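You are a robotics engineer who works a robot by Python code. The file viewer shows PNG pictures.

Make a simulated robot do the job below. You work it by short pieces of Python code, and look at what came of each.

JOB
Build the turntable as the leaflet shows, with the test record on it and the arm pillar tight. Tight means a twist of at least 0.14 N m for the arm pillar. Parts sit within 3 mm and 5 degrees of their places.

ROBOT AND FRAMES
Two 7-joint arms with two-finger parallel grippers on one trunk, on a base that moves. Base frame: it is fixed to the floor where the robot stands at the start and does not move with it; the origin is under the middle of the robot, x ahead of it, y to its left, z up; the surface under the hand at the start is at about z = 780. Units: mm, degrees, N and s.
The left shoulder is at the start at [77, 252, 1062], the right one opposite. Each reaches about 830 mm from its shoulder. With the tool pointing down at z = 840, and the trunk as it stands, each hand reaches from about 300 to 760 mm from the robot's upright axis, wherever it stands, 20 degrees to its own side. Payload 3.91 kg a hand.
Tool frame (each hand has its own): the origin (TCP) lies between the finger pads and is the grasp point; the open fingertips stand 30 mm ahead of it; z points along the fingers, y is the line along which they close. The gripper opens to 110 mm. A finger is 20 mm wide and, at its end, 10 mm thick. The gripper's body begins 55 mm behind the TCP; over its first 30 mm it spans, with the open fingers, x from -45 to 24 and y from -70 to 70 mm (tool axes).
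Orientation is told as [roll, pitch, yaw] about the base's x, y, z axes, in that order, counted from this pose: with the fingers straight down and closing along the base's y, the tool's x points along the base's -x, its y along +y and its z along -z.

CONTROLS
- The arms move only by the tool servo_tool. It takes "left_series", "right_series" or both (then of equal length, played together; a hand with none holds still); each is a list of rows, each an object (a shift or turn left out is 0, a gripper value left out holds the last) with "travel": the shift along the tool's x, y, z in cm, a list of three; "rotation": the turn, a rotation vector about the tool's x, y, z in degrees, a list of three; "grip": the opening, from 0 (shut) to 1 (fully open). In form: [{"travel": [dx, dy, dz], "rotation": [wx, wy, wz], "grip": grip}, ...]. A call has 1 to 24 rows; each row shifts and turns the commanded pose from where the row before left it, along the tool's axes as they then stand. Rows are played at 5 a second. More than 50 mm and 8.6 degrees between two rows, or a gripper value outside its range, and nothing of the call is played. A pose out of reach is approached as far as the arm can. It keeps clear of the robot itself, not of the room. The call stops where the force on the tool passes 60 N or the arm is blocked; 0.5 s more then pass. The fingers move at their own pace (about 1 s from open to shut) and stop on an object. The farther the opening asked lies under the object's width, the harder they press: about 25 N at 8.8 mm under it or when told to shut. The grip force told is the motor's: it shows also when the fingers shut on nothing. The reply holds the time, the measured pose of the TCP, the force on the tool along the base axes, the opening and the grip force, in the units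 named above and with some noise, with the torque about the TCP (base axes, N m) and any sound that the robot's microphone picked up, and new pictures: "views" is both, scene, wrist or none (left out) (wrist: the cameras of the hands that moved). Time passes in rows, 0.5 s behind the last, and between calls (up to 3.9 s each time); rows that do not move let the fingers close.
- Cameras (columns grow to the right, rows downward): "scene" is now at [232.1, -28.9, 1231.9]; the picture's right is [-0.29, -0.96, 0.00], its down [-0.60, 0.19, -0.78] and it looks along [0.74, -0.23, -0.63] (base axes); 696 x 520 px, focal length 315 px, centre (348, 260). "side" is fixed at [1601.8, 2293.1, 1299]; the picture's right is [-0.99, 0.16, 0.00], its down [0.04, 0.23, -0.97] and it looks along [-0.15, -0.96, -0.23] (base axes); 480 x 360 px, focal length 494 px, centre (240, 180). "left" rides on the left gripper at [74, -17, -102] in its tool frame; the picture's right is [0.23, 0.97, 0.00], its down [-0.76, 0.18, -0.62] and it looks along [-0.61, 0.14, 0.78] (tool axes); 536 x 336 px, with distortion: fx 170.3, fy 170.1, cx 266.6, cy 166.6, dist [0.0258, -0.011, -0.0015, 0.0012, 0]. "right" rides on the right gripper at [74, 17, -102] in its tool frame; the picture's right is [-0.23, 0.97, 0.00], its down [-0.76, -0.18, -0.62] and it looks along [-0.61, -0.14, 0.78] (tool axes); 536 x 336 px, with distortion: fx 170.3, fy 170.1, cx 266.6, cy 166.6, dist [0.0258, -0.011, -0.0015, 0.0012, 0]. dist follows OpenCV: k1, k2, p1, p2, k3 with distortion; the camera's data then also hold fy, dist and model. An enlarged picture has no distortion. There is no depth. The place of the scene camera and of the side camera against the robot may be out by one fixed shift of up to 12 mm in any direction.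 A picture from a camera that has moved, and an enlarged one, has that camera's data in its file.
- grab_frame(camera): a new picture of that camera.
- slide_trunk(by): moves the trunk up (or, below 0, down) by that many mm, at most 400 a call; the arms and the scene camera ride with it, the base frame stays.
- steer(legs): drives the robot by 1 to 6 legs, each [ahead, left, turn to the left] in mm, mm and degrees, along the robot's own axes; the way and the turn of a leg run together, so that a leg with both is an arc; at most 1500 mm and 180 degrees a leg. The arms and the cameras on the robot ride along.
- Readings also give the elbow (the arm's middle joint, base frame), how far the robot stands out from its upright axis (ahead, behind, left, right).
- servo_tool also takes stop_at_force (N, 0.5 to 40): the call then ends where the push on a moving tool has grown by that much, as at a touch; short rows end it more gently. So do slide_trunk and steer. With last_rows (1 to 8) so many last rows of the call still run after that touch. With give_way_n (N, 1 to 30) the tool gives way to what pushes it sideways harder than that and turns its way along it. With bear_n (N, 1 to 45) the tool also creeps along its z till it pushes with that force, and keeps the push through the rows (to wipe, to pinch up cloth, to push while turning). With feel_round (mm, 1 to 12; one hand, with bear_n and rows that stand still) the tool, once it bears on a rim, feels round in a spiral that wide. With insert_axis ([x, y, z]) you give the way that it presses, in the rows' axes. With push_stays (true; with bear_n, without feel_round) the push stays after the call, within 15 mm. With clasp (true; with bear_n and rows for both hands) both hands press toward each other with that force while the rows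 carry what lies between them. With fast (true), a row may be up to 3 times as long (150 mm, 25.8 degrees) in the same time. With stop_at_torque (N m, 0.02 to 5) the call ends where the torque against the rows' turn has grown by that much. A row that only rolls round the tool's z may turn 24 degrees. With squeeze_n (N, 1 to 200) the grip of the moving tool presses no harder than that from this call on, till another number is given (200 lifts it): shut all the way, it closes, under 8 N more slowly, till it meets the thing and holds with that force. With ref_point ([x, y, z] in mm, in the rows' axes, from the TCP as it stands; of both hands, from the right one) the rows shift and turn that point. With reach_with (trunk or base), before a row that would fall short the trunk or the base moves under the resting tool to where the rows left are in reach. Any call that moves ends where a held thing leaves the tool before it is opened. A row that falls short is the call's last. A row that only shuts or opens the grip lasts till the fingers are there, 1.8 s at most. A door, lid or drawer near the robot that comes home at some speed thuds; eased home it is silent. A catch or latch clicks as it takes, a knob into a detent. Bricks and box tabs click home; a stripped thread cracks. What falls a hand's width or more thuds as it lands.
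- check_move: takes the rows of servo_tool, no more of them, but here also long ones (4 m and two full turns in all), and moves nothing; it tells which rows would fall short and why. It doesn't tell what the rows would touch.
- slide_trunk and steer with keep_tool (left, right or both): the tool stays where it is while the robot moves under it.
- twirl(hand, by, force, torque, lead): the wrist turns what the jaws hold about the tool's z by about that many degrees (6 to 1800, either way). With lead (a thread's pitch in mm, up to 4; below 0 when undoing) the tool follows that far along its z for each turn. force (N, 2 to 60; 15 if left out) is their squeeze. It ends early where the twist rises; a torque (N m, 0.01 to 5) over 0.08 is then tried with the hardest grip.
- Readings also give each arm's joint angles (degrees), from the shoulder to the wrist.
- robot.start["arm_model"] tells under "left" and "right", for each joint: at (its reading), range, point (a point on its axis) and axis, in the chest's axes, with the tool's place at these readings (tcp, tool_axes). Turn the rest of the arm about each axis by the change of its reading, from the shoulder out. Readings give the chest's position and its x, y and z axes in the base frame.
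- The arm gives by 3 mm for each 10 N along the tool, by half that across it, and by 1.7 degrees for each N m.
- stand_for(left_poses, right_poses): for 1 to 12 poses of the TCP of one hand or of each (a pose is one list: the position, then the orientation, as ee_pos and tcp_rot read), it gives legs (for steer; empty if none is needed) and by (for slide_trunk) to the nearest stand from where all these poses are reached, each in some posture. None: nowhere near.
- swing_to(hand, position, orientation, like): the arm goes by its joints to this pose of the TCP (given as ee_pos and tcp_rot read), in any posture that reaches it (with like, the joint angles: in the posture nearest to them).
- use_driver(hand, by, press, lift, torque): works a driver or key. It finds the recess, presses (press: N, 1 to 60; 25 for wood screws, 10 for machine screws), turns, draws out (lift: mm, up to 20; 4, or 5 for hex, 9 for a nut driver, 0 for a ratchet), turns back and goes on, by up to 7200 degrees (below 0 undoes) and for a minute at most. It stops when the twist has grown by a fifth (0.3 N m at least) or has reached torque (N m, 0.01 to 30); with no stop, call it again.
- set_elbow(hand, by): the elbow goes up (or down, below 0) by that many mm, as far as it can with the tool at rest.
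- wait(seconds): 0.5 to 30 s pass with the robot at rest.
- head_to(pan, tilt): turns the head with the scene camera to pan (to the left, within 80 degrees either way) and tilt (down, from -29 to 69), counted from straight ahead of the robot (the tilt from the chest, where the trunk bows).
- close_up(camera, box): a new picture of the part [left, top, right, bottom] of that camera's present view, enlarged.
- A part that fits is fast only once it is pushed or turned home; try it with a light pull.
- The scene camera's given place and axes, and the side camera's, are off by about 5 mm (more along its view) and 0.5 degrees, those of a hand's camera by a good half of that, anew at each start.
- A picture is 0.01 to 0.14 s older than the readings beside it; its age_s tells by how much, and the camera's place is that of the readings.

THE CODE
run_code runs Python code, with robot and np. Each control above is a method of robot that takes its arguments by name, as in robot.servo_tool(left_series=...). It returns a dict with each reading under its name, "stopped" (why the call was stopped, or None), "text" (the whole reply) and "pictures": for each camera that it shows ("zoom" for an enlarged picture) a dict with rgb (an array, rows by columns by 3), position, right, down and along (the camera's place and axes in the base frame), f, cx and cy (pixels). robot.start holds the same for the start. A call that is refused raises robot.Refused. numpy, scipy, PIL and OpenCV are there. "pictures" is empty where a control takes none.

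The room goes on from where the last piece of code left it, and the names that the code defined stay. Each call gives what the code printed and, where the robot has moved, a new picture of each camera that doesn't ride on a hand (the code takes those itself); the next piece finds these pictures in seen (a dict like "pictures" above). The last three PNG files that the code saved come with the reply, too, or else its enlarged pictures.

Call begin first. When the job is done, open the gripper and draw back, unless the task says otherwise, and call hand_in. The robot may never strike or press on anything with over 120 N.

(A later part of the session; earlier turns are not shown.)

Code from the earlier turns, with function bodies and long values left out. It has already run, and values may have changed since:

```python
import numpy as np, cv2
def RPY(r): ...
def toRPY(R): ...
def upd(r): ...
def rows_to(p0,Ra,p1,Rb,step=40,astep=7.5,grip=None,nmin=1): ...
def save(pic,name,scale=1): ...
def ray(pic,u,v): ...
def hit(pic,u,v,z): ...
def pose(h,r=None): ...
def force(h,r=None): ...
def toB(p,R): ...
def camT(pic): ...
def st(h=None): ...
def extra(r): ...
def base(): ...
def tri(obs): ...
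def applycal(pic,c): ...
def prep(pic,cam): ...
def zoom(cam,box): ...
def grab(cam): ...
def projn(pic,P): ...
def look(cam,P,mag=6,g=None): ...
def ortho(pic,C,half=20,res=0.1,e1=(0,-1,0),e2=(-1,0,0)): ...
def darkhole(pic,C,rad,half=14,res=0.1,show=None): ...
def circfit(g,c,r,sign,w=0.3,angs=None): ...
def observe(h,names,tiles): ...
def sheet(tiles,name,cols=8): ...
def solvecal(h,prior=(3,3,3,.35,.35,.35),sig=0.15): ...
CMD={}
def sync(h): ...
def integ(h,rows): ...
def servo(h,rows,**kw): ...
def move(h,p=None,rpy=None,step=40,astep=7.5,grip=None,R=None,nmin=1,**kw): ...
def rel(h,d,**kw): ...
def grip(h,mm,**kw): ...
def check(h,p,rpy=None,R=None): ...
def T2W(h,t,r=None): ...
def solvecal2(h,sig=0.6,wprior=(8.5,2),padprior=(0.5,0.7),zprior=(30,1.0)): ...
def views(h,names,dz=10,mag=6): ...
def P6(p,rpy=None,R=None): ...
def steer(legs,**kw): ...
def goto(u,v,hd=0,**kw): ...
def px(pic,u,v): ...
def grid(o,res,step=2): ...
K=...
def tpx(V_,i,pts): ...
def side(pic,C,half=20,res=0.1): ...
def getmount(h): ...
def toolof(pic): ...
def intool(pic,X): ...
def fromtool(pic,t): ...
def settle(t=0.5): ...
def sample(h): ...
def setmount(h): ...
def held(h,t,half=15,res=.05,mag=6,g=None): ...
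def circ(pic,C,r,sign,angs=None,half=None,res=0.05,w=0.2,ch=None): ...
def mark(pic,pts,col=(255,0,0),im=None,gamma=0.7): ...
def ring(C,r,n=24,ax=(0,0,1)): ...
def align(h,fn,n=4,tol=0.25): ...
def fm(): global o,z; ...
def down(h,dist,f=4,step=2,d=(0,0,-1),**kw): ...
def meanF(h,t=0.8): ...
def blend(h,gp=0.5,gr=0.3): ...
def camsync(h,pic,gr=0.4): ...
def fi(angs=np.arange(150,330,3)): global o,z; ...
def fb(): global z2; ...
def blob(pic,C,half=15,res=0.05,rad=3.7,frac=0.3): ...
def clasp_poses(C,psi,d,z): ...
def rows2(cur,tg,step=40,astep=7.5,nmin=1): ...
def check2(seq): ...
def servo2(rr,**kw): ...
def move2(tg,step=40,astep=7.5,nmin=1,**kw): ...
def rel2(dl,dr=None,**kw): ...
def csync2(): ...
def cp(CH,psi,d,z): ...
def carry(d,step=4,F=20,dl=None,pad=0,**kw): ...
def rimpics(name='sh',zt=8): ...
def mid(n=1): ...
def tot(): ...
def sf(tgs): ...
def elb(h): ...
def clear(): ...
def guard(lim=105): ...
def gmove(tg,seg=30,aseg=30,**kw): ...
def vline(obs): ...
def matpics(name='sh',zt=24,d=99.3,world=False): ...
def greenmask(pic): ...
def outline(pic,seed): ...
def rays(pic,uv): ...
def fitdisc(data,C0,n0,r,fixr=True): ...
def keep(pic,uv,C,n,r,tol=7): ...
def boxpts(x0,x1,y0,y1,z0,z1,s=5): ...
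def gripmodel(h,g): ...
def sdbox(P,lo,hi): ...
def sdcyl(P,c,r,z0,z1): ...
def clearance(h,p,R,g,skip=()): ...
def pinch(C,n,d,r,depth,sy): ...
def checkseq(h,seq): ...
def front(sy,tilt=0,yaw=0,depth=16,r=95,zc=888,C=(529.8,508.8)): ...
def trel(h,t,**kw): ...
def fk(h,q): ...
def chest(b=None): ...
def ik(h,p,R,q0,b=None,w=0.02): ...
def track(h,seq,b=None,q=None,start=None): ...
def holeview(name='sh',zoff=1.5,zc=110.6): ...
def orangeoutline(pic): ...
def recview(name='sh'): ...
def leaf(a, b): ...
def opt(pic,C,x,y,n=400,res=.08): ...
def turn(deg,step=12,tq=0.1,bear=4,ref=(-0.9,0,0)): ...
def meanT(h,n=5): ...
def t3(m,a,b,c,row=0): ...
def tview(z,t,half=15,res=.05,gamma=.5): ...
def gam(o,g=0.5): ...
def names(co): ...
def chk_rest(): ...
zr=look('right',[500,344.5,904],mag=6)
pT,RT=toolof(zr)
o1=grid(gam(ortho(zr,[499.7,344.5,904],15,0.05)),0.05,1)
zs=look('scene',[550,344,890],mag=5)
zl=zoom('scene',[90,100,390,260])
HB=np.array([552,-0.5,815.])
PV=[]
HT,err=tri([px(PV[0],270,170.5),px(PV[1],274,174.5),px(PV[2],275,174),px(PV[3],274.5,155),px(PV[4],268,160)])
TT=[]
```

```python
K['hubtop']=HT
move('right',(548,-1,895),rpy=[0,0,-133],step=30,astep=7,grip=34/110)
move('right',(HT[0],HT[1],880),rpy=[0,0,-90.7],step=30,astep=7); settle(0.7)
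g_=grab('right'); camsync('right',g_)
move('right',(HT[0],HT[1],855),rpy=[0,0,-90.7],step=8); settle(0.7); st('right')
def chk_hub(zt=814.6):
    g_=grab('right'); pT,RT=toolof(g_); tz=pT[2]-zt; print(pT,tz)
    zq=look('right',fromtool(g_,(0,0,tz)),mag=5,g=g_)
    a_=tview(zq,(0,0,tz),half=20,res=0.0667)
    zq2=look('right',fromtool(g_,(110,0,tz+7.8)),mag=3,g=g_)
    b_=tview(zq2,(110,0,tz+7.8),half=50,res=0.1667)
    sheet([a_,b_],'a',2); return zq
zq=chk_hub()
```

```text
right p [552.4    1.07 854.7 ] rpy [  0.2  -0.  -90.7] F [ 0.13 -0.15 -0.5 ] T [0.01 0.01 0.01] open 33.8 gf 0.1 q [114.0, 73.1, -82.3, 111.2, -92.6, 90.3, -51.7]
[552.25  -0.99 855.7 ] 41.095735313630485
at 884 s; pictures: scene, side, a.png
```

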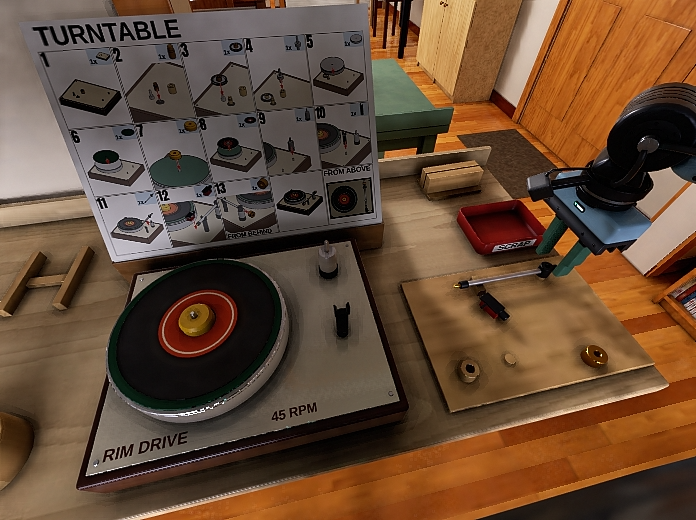

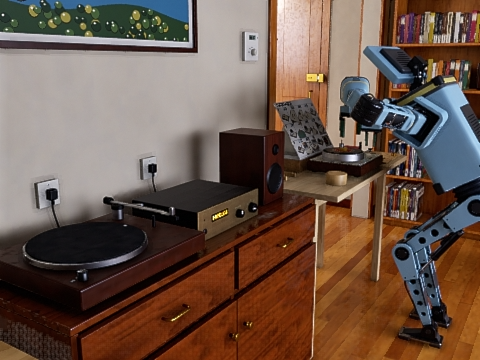

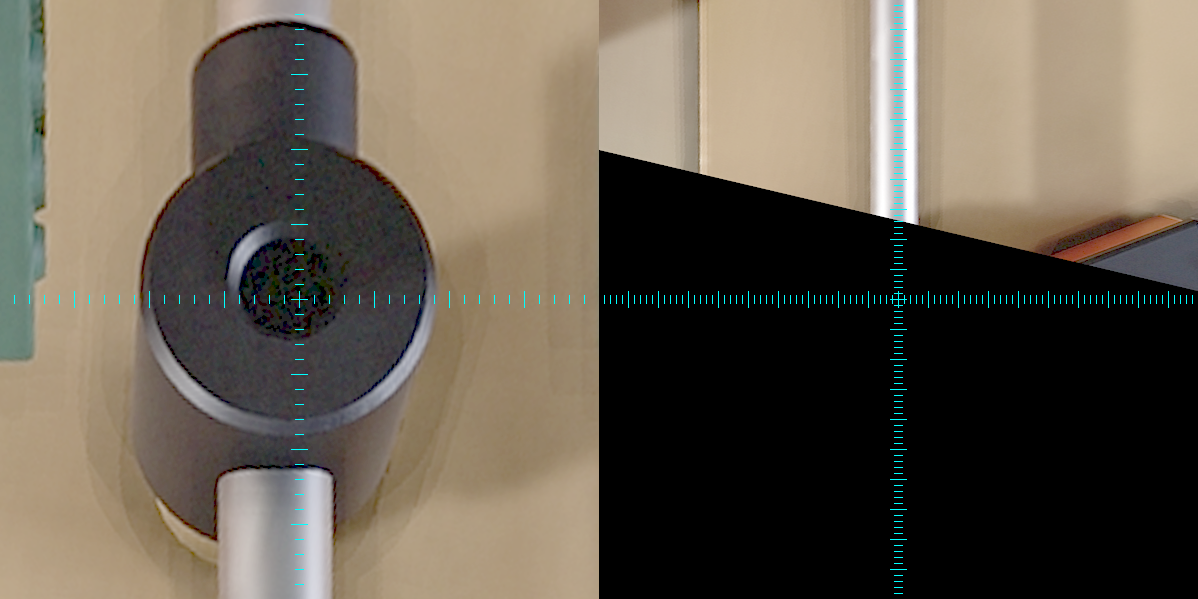

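```python
CMD['right']=(toolof(zq)[0].copy(),CMD['right'][1])
trel('right',(-1.0,0.9,5),step=5)
r=down('right',CMD['right'][0][2]-828.8,f=4,step=3); settle(0.7)
zq=chk_hub()
```

```text
stopped: None
right p [553.86  -2.3  828.7 ] rpy [  0.1   0.  -90.7] F [0.24 1.4  0.2 ] T [ 0.01 -0.   -0.05] open 33.8 gf 0.0 q [110.9, 72.8, -83.4, 110.3, -94.8, 86.9, -52.2]
[552.68  -0.86 829.16] 14.561565842310301
at 887 s; pictures: scene, side, a.png
```

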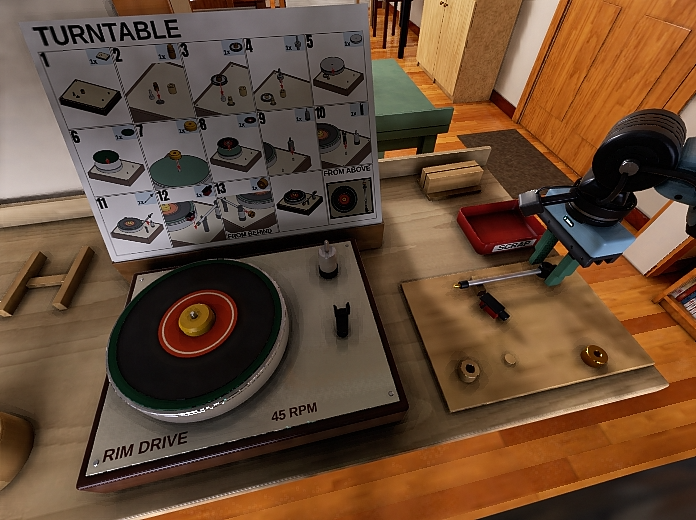

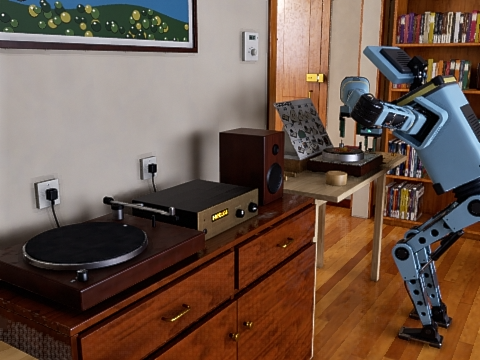

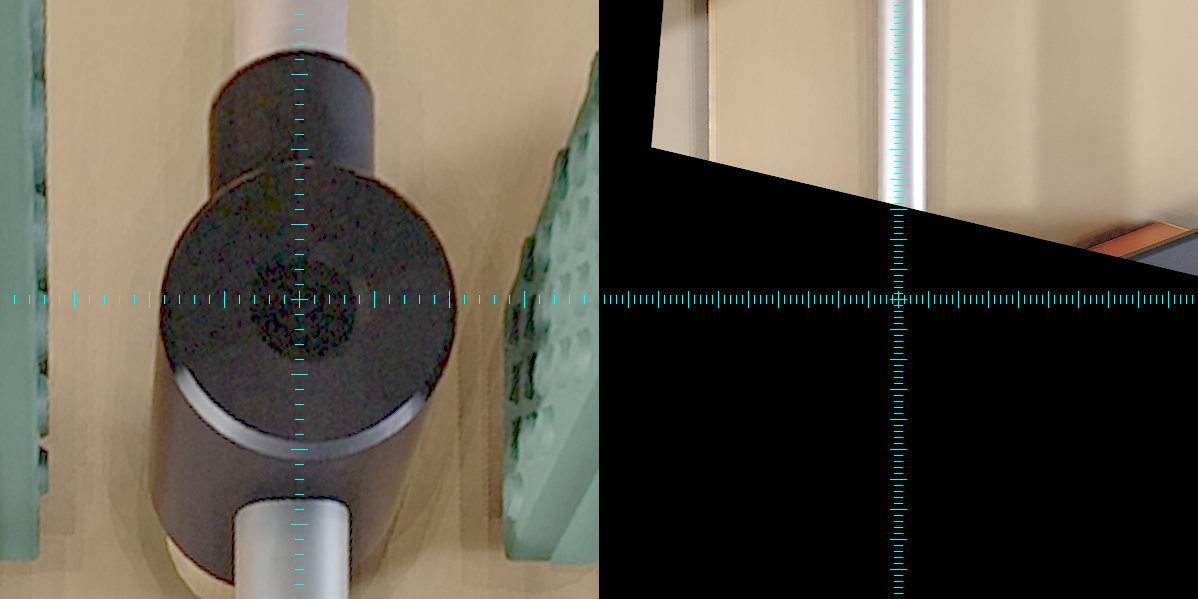

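```python
grip('right',24); 
r=grip('right',0,squeeze_n=200); settle(0.6); st('right')
r=down('right',25,f=5,step=2.5,d=(0,0,1)); settle(0.7); st('right')
zq=chk_hub(pose('right')[0][2]-14.5)
zs=look('scene',[555,60,830],mag=4); save(gam(zs['rgb'],0.7),'b',1.5)
```

```text
right p [553.86  -2.3  829.  ] rpy [  0.2  -0.  -90.7] F [-0.17 -0.41 -0.9 ] T [ 0.01 -0.01  0.  ] open 18.9 gf 24.9 q [110.9, 72.8, -83.4, 110.3, -94.8, 86.9, -52.2]
stopped: None
right p [552.72   0.55 852.7 ] rpy [  0.2  -0.  -90.7] F [-0.03  0.64 -0.9 ] T [-0.   -0.03  0.  ] open 18.9 gf 24.6 q [112.8, 73.0, -81.6, 110.9, -93.0, 90.1, -52.0]
right p [552.79   0.61 852.6 ] rpy [  0.2  -0.  -90.7] F [ 0.62 -0.26 -1.  ] T [-0.04  0.02  0.03] open 18.9 gf 25.1 q [112.8, 73.0, -81.6, 110.9, -93.0, 90.1, -52.0]
[553.53  -0.84 850.35] 12.248173018981447
at 892 s; pictures: scene, side, a.png, b.png
```

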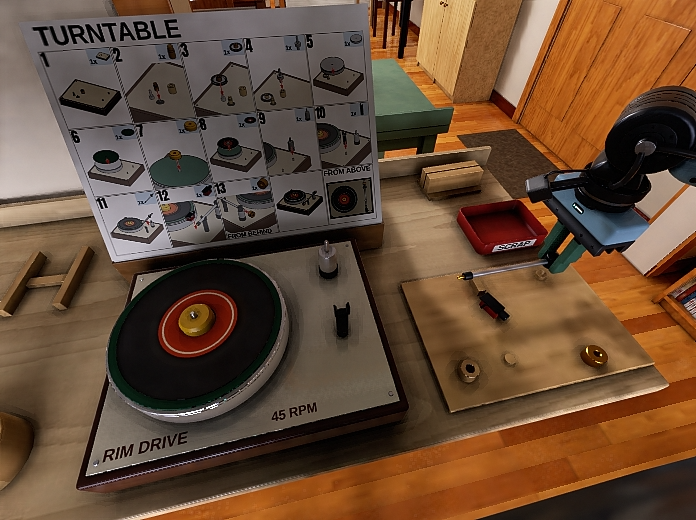

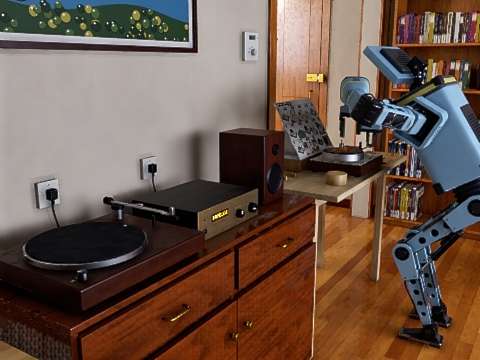

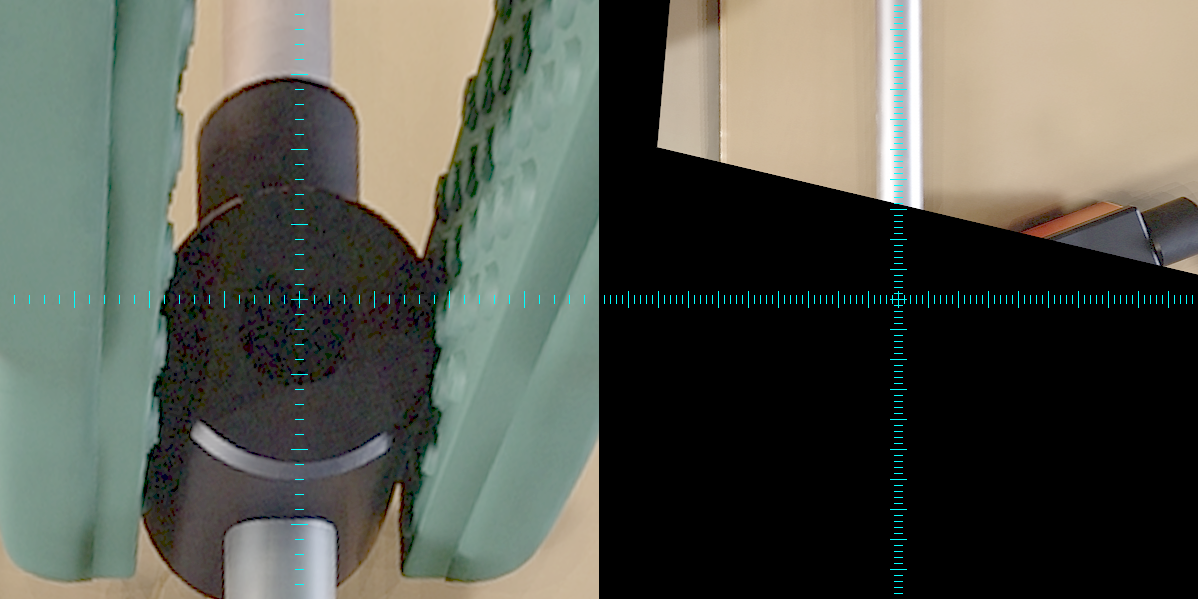

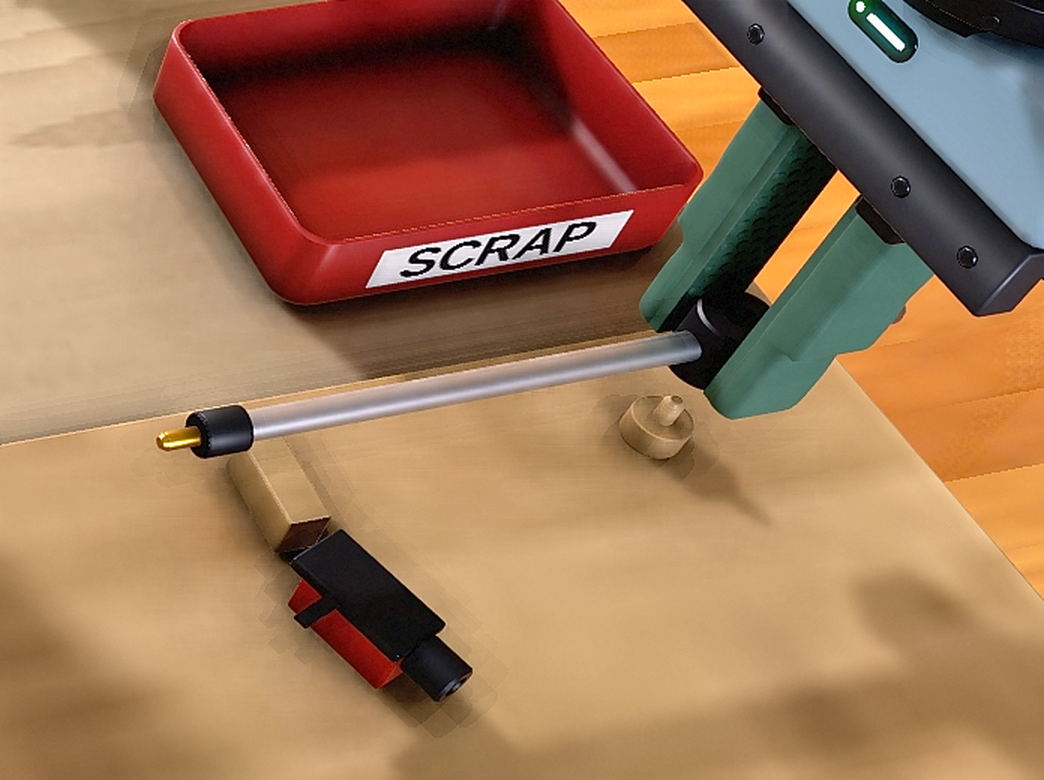

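```python
zq,_=held('right',(0,0,14.5),mag=5); ref0=tview(zq,(0,0,14.5),half=20,res=0.0667)
rel('right',(0,0,100),step=20)
move('right',(565,120,960),rpy=[0,0,-45],step=20,astep=5)
move('right',(585,250,960),rpy=[0,0,0],step=20,astep=5)
PIN=np.array(K['pin'])
move('right',(PIN[0],PIN[1],960),rpy=[0,0,0],step=15); settle(0.8); st('right')
g_=grab('right'); camsync('right',g_); print(toolof(g_)[0])
zq=look('right',fromtool(g_,(10,0,40)),mag=3,g=g_)
zq2,_=held('right',(0,0,14.5),mag=5); ref1=tview(zq2,(0,0,14.5),half=20,res=0.0667)
sheet([ref0,ref1],'a',2); save(gam(g_['rgb'],0.7),'b',2)
zs=look('scene',[560,344,915],mag=4); save(gam(zs['rgb'],0.7),'c',1.3)
```

```text
right p [598.2  344.84 958.7 ] rpy [-0.1 -0.1 -0. ] F [ 0.   0.  -0.3] T [ 0.04  0.03 -0.01] open 18.9 gf 24.9 q [127.1, 19.5, -81.1, 93.4, -84.9, 100.3, -105.6]
[598.83 344.28 959.31]
at 902 s; pictures: scene, side, a.png, b.png, c.png
```

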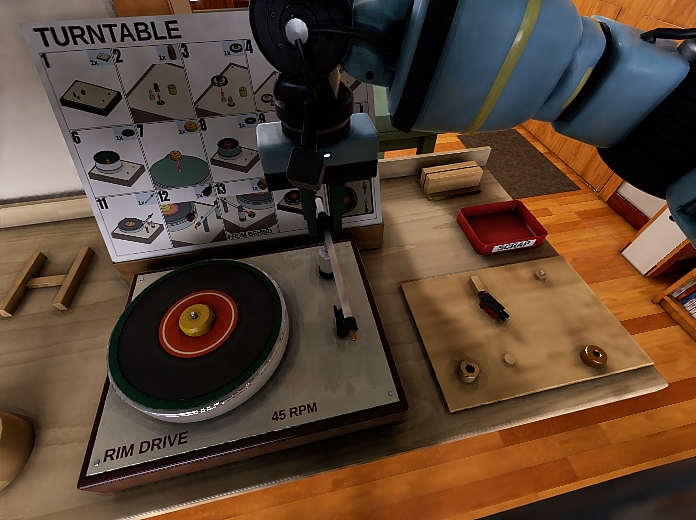

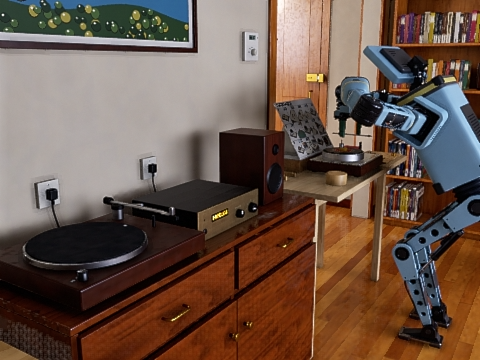

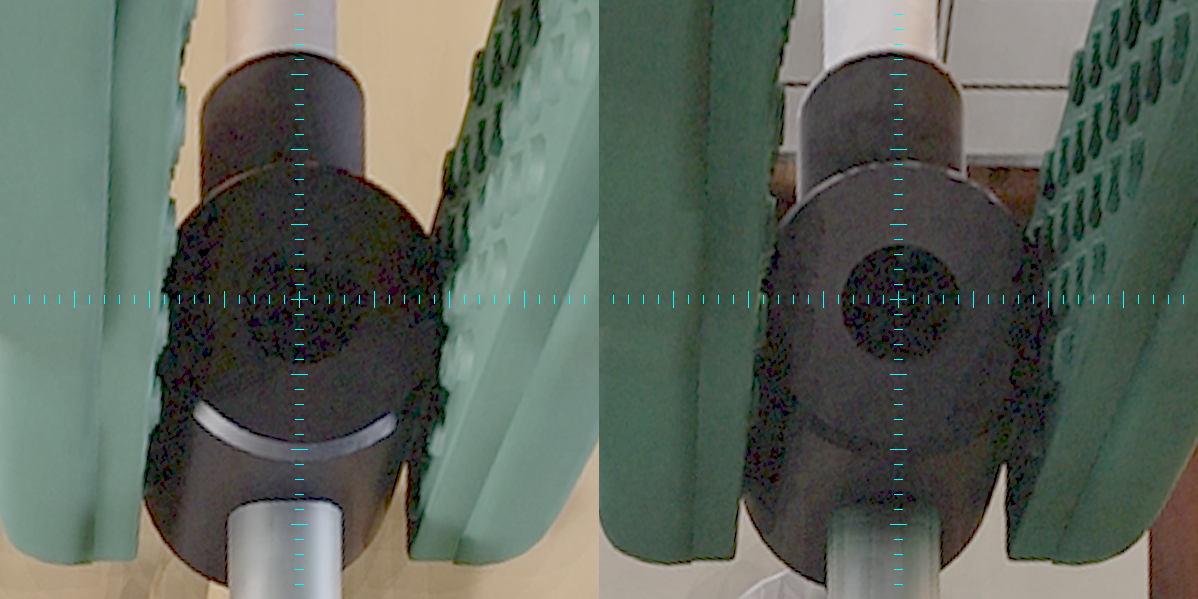

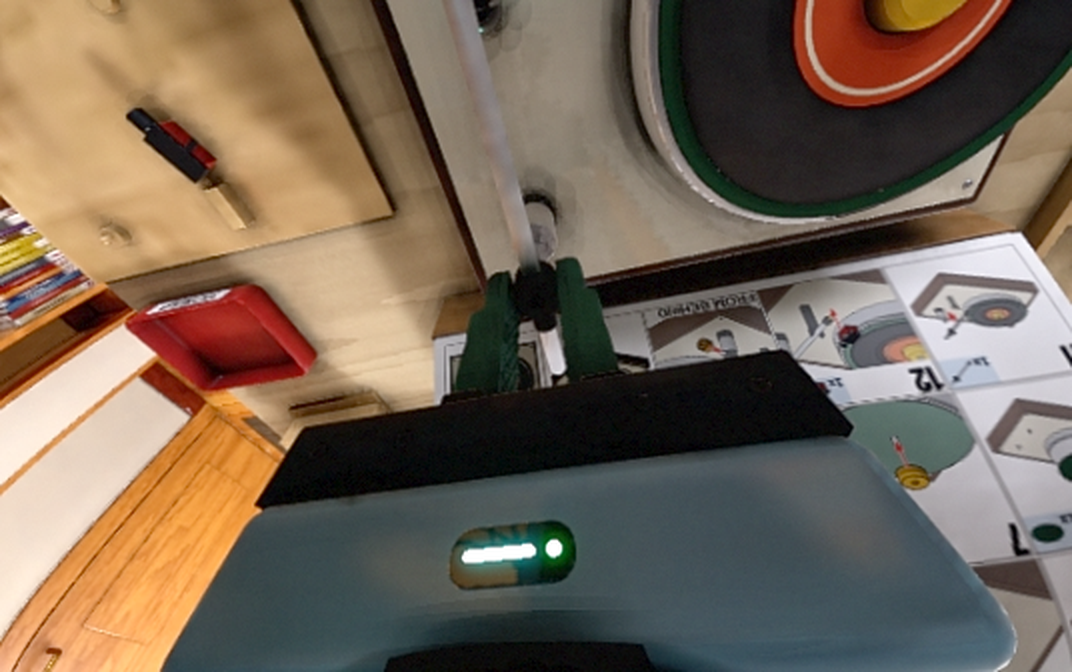

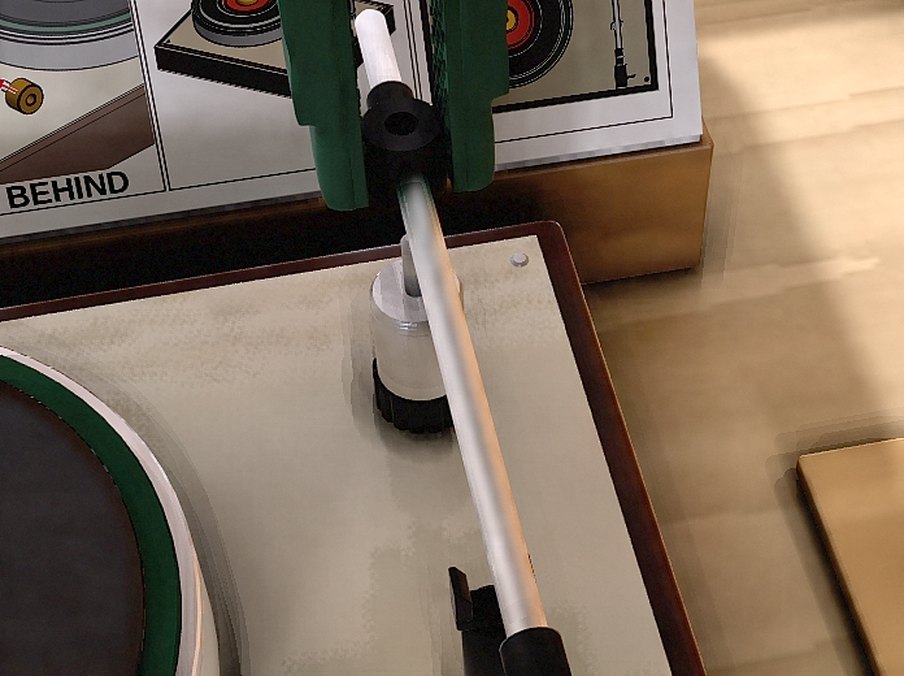

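```python
def chk_pin():
    g_=grab('right'); pT,RT=toolof(g_); print('tool',pT,toRPY(RT))
    zq=look('right',[PIN[0],PIN[1],885],mag=6,g=g_)
    TT=[]
    for zz in (904.55,883.8,838.5):
        TT.append(tview(zq,(0,0,pT[2]-zz),half=18,res=0.07))
    zs=look('scene',[PIN[0],PIN[1],905],mag=8)
    for zz in (pT[2]-14.5,904.55,883.8):
        TT.append(grid(gam(ortho(zs,[PIN[0],PIN[1],zz],18,0.07)),0.07,1))
    sheet(TT,'a',3); return zq
zq=chk_pin()
```

```text
tool [598.83 344.28 959.31] [-0.07 -0.15 -0.12]
at 902 s; pictures: a.png
```

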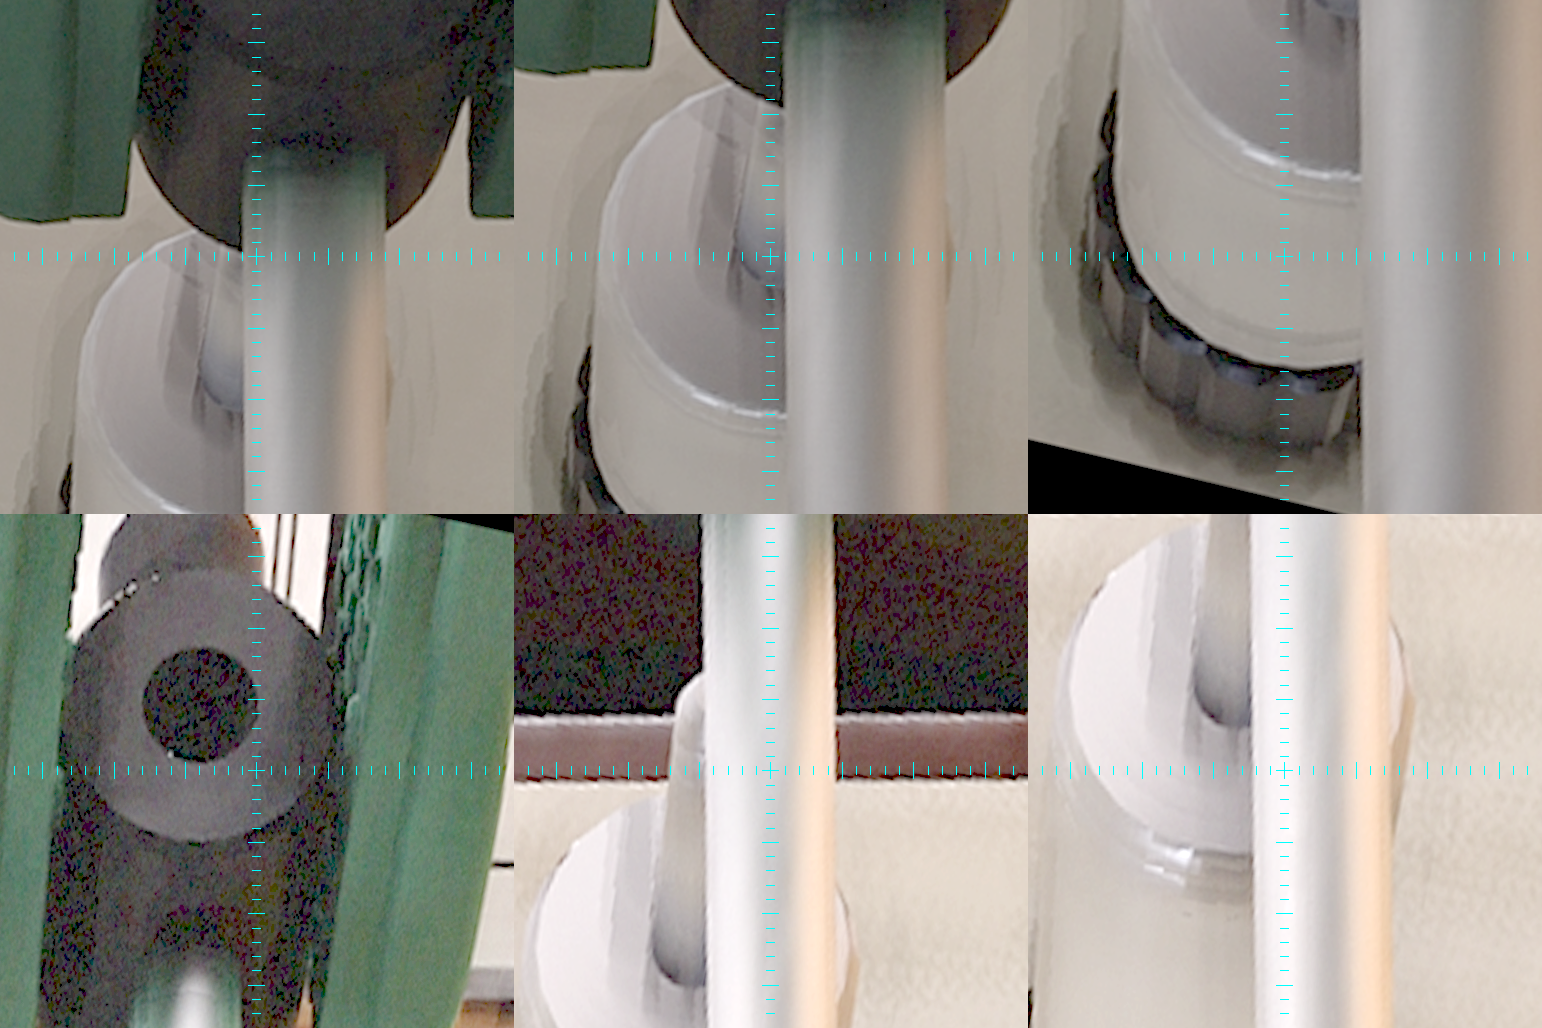

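```python
CMD['right']=(toolof(zq)[0].copy(),CMD['right'][1])
p0=CMD['right'][0]
move('right',p0+[1.1,-0.5,-15],rpy=[0,0,-0.4],step=4); settle(0.8); st('right')
zq=chk_pin()
g_=grab('right'); pT,RT=toolof(g_)
zf=look('right',[505,344,905],mag=5,g=g_)
zs=look('scene',[500,344,905],mag=8)
sheet([tview(zf,(99,0,pT[2]-903),half=18,res=0.07),tview(zf,(99,0,22.3),half=18,res=0.07),grid(gam(ortho(zs,[500,344,903],18,0.07)),0.07,1),grid(gam(ortho(zs,[500,344,pT[2]-22.3],18,0.07)),0.07,1)],'b',2)
```

```text
right p [600.07 342.23 944.1 ] rpy [-0.1 -0.1 -0.5] F [-0.17 -0.41  0.2 ] T [ 0.01 -0.02 -0.04] open 18.9 gf 25.0 q [125.8, 19.9, -81.9, 93.9, -86.2, 99.1, -105.3]
tool [601.56 343.88 943.95] [-0.05 -0.11 -0.46]
at 904 s; pictures: scene, side, a.png, b.png
```

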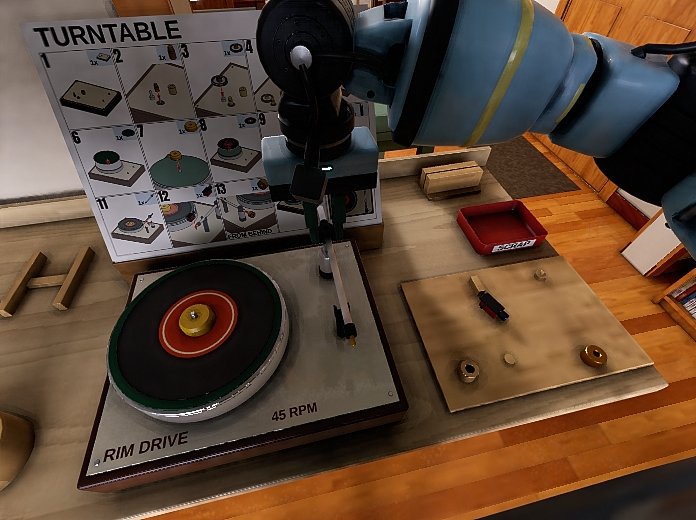

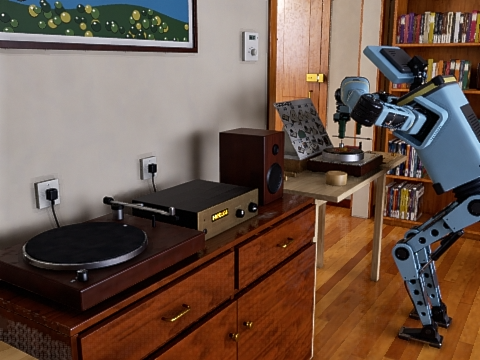

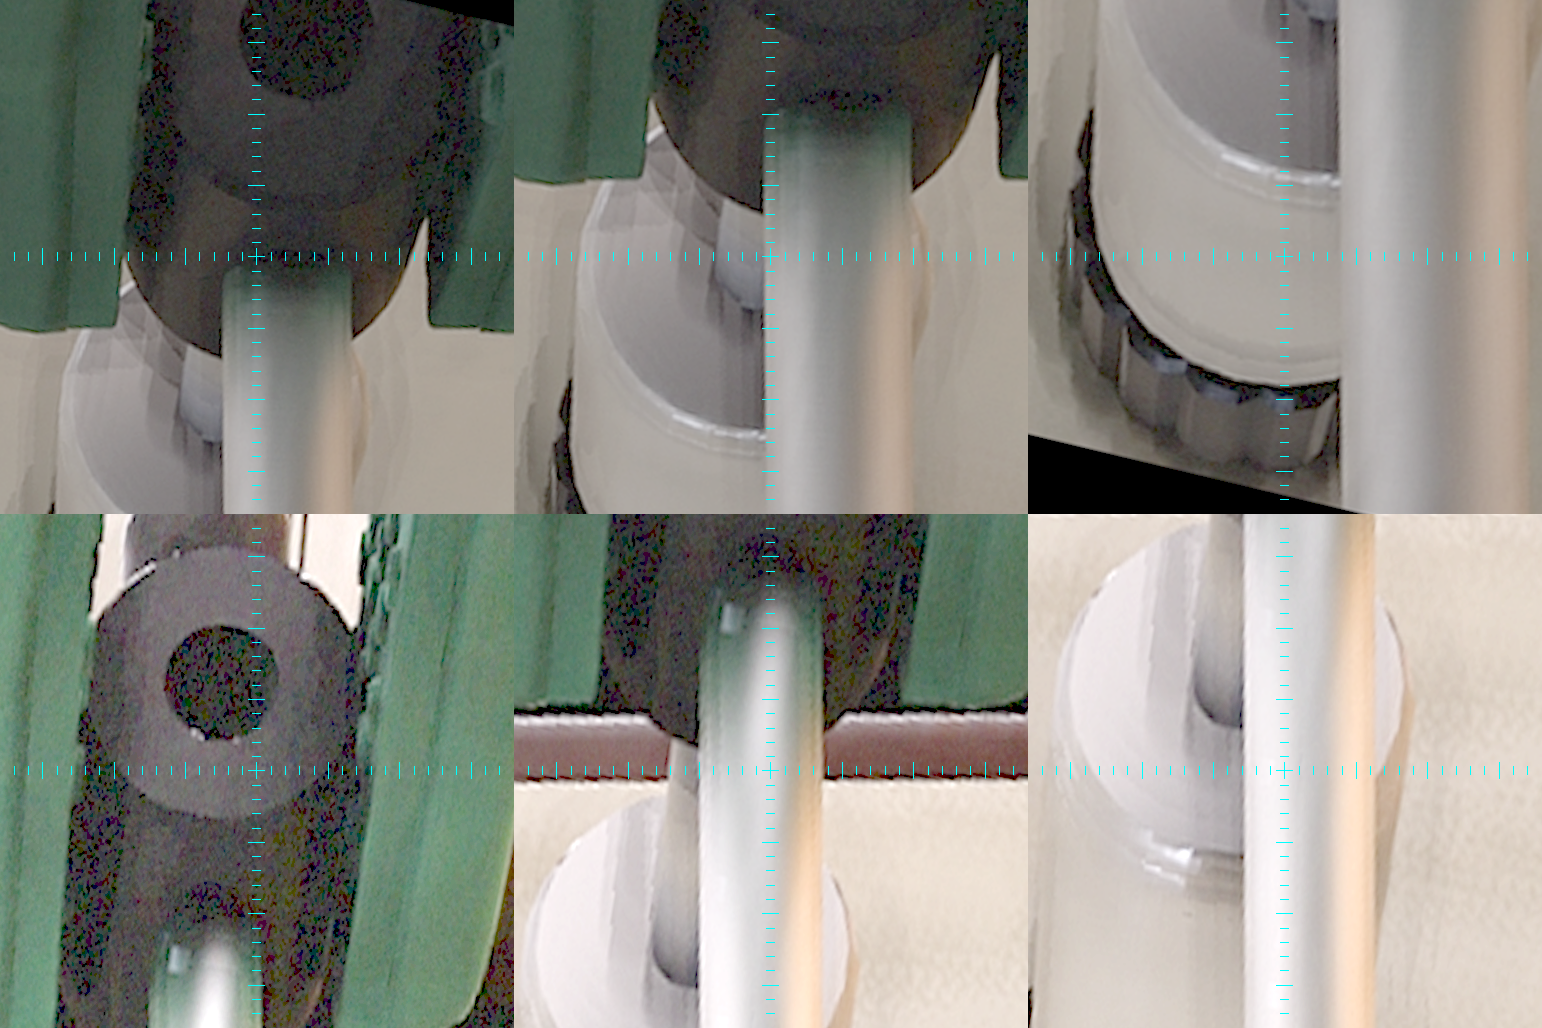

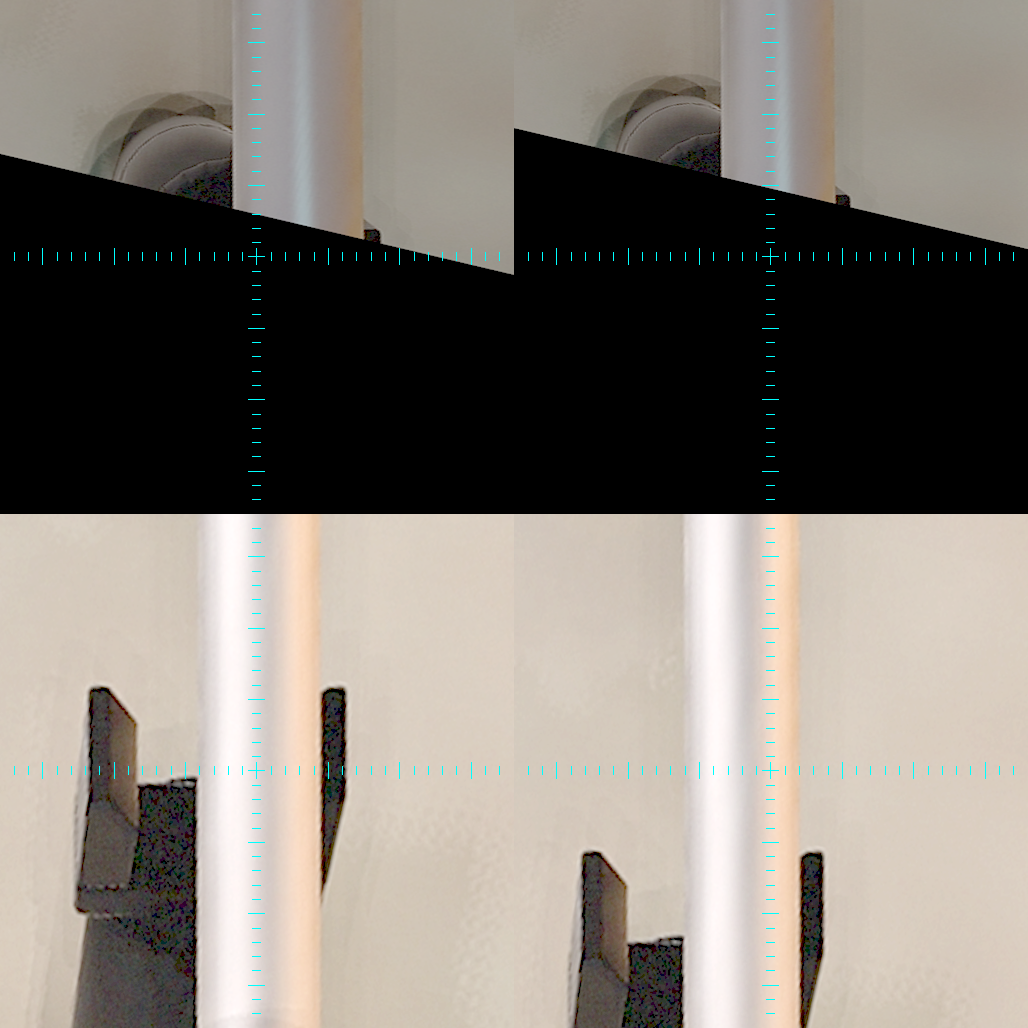

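```python
rel('right',(-0.5,0.9,-1.5),step=3); settle(0.6); st('right')
r=down('right',28,f=4,step=1.5); settle(0.6); st('right')
zs=look('scene',[560,344,900],mag=5); save(gam(zs['rgb'],0.7),'c',1.3)
zq=chk_pin()
```

```text
right p [598.31 344.41 941.7 ] rpy [-0.1 -0.1 -0.5] F [-0.12  0.29 -0.3 ] T [-0.   -0.01  0.01] open 18.9 gf 24.9 q [125.7, 19.7, -81.9, 94.0, -86.3, 99.0, -105.1]
  >> stopped in row 18 (right hand): the force on the tool changed by as much as was asked; the commanded pose now lies on the row's line, as far along as the tool got
stopped: stopped in row 18 (right hand): the force on the tool changed by as much as was asked; the commanded pose now lies on the row's line, as far along as the tool got
right p [599.62 343.96 918.5 ] rpy [-0.1 -0.1 -0.5] F [ 0.64  0.03 -0.5 ] T [-0.02 -0.02  0.02] open 18.9 gf 24.7 q [123.5, 20.0, -83.2, 94.7, -88.4, 97.2, -105.0]
STOPPED: stopped in row 18 (right hand): the force on the tool changed by as much as was asked; the commanded pose now lies on the row's line, as far along as the tool got
right p [599.27 343.91 918.5 ] rpy [-0.1 -0.1 -0.5] F [ 2.81 -1.4   0.  ] T [-0.01 -0.03  0.01] open 18.9 gf 24.3 q [123.5, 20.1, -83.2, 94.9, -88.5, 97.2, -104.8]
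tool [598.86 345.12 918.76] [-0.14 -0.17 -0.46]
at 909 s; pictures: scene, side, c.png, a.png
```

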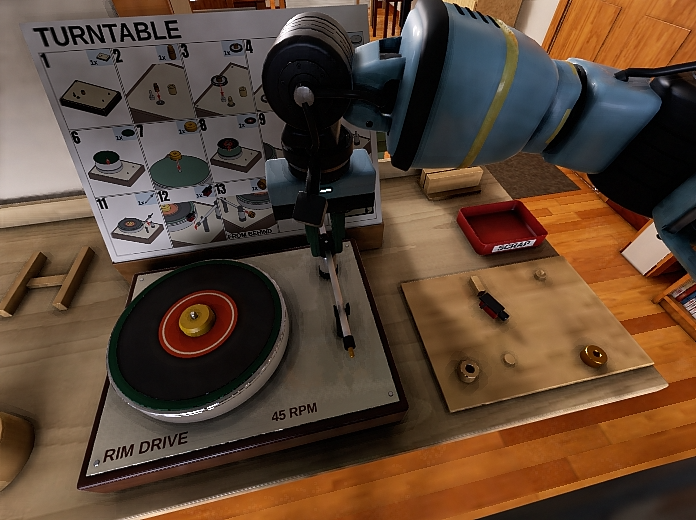

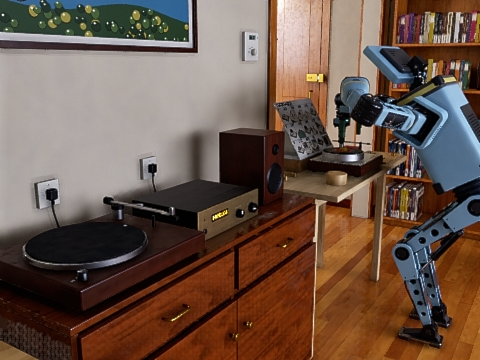

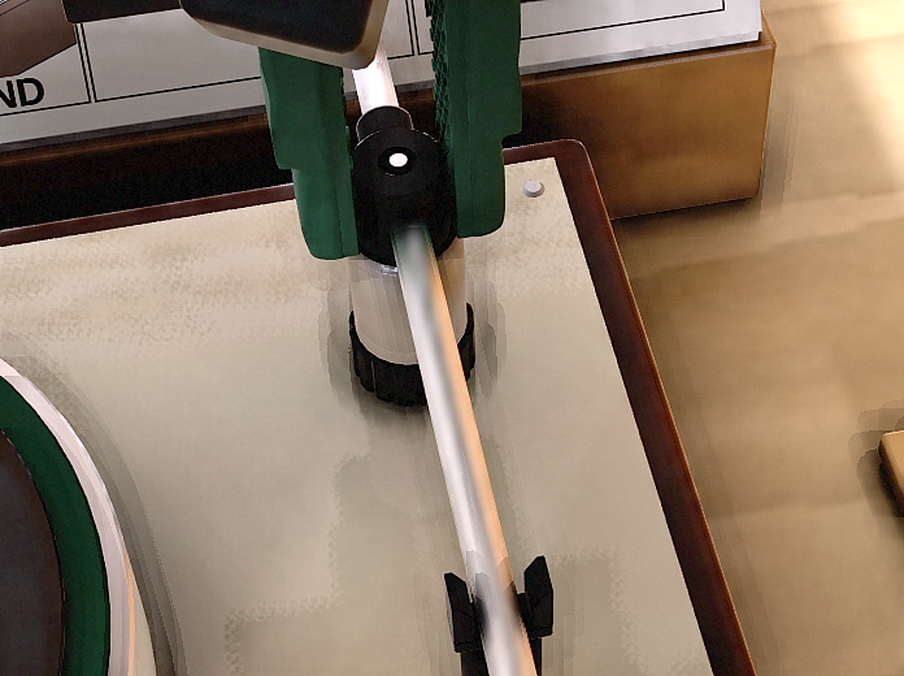

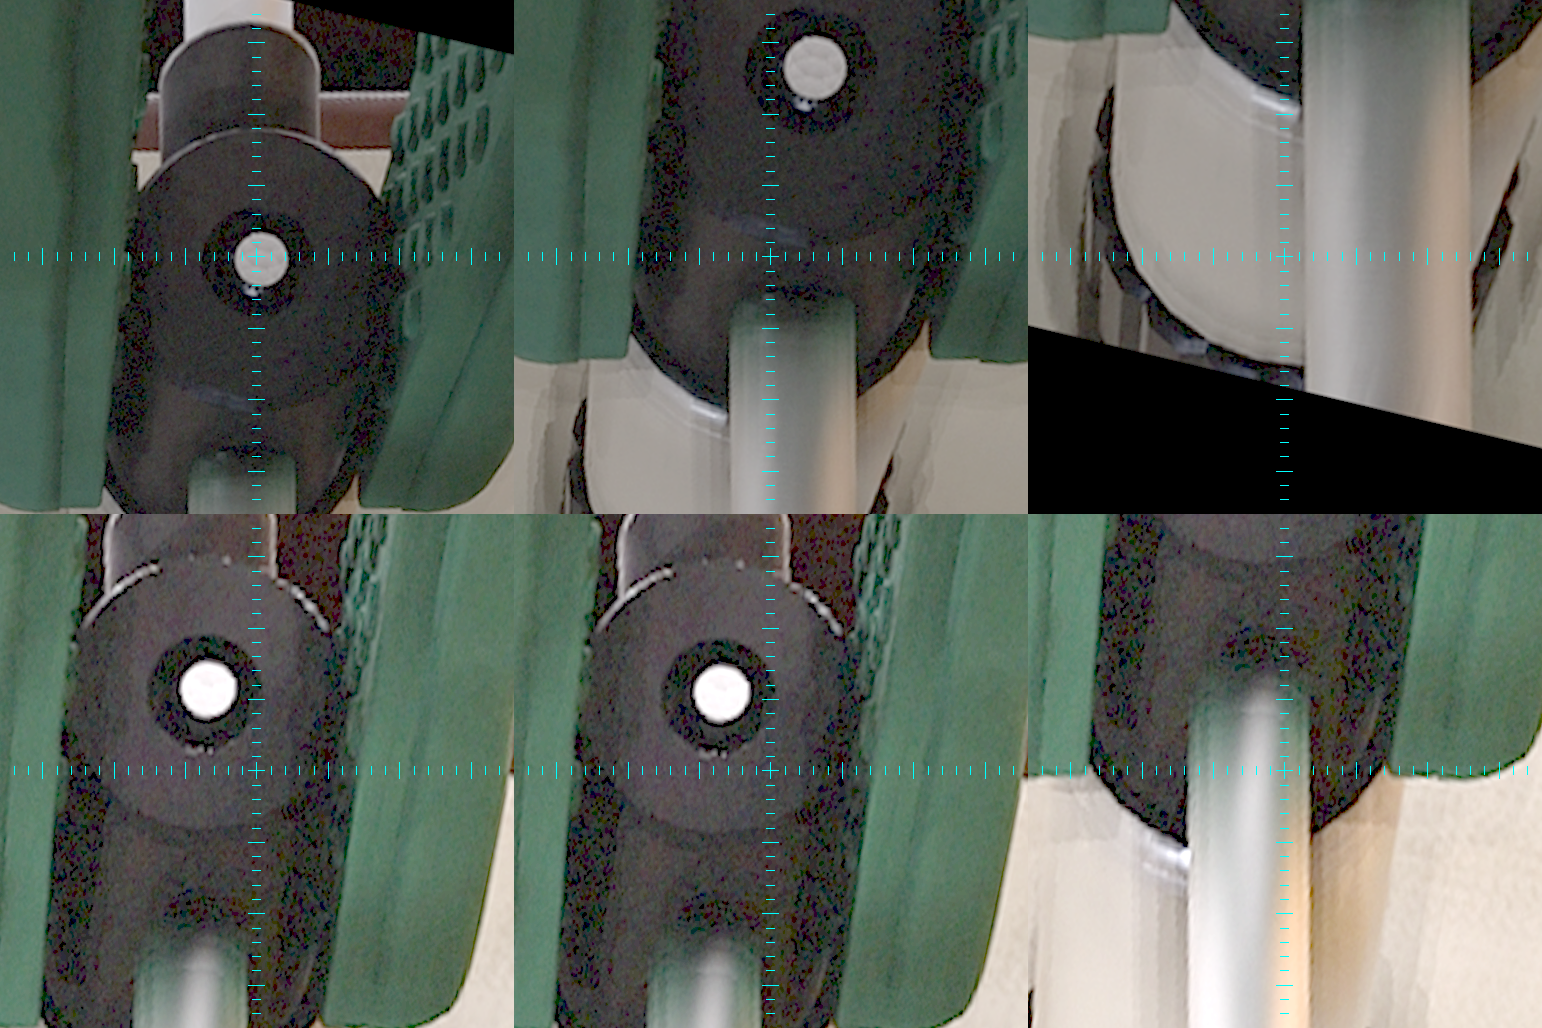

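```python
r=down('right',6,f=12,step=1); settle(0.6); st('right')
r=down('right',3,f=2,step=0.7,d=(0,0,1)); settle(0.6); st('right')
```

```text
>> stopped in row 6 (right hand): the force on the tool changed by as much as was asked; the commanded pose now lies on the row's line, as far along as the tool got
stopped: stopped in row 6 (right hand): the force on the tool changed by as much as was asked; the commanded pose now lies on the row's line, as far along as the tool got
right p [599.96 343.72 918.4 ] rpy [-0.1  0.  -0.5] F [-0.01 -1.2   0.3 ] T [ 0.01 -0.    0.02] open 18.9 gf 25.3 q [123.5, 20.0, -83.1, 94.6, -88.5, 97.3, -105.1]
STOPPED: stopped in row 6 (right hand): the force on the tool changed by as much as was asked; the commanded pose now lies on the row's line, as far along as the tool got
right p [600.03 343.65 918.4 ] rpy [-0.1  0.  -0.5] F [-0.77  0.12  0.  ] T [ 0.02  0.01 -0.02] open 18.9 gf 24.6 q [123.5, 20.0, -83.1, 94.6, -88.5, 97.3, -105.1]
stopped: None
right p [599.74 344.59 921.8 ] rpy [-0.1 -0.1 -0.5] F [-0.51 -0.18  0.4 ] T [-0.01 -0.02  0.02] open 18.9 gf 24.9 q [123.7, 20.0, -82.9, 94.6, -88.2, 97.5, -105.1]
right p [599.67 344.66 921.9 ] rpy [-0.1 -0.1 -0.5] F [-0.18 -0.55  0.7 ] T [-0.01 -0.01  0.02] open 18.9 gf 25.6 q [123.7, 20.0, -82.9, 94.6, -88.2, 97.5, -105.1]
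at 914 s; pictures: scene, side
```

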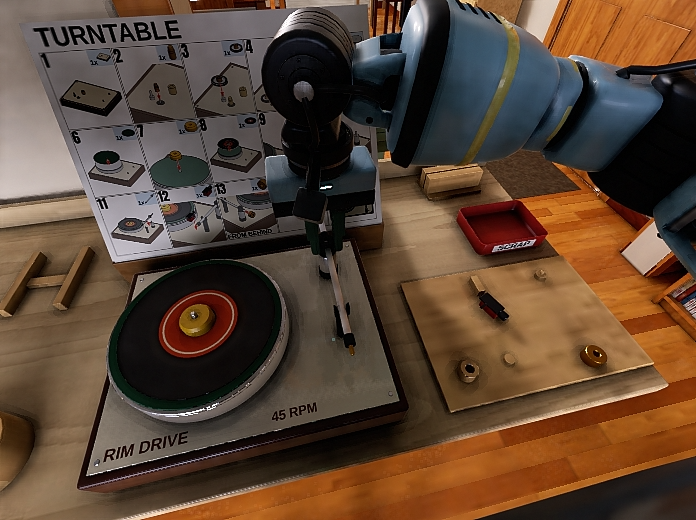

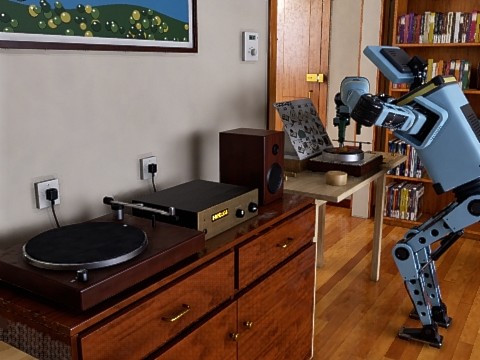

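```python
r=down('right',7,f=5,step=1); settle(0.5); st('right')
grip('right',34); settle(0.5); st('right')
rel('right',(0,0,45),step=8); settle(0.7)
g_=grab('right'); camsync('right',g_)
zq=look('right',[PIN[0]+10,PIN[1],895],mag=4,g=g_); save(gam(zq['rgb'],0.7),'a',2)
zs=look('scene',[520,344,895],mag=4); save(gam(zs['rgb'],0.7),'c',1.5)
```

```text
>> stopped in row 7 (right hand): the force on the tool changed by as much as was asked; the commanded pose now lies on the row's line, as far along as the tool got
stopped: stopped in row 7 (right hand): the force on the tool changed by as much as was asked; the commanded pose now lies on the row's line, as far along as the tool got
right p [599.41 343.9  918.1 ] rpy [-0.1 -0.1 -0.5] F [0.43 0.11 0.1 ] T [-0.   -0.03 -0.01] open 18.9 gf 25.6 q [123.4, 20.0, -83.0, 94.7, -88.5, 97.3, -105.0]
STOPPED: stopped in row 7 (right hand): the force on the tool changed by as much as was asked; the commanded pose now lies on the row's line, as far along as the tool got
right p [598.98 343.93 918.1 ] rpy [-0.1 -0.1 -0.5] F [ 2.04 -0.21  0.5 ] T [ 0.02 -0.05 -0.02] open 18.9 gf 25.3 q [123.4, 20.1, -83.0, 94.9, -88.6, 97.3, -104.8]
right p [598.92 344.01 918.  ] rpy [-0.1 -0.1 -0.5] F [0.43 0.11 0.2 ] T [-0.02 -0.01  0.  ] open 34.0 gf 0.1 q [123.4, 20.1, -83.1, 94.9, -88.6, 97.3, -104.9]
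at 920 s; pictures: scene, side, a.png, c.png
```

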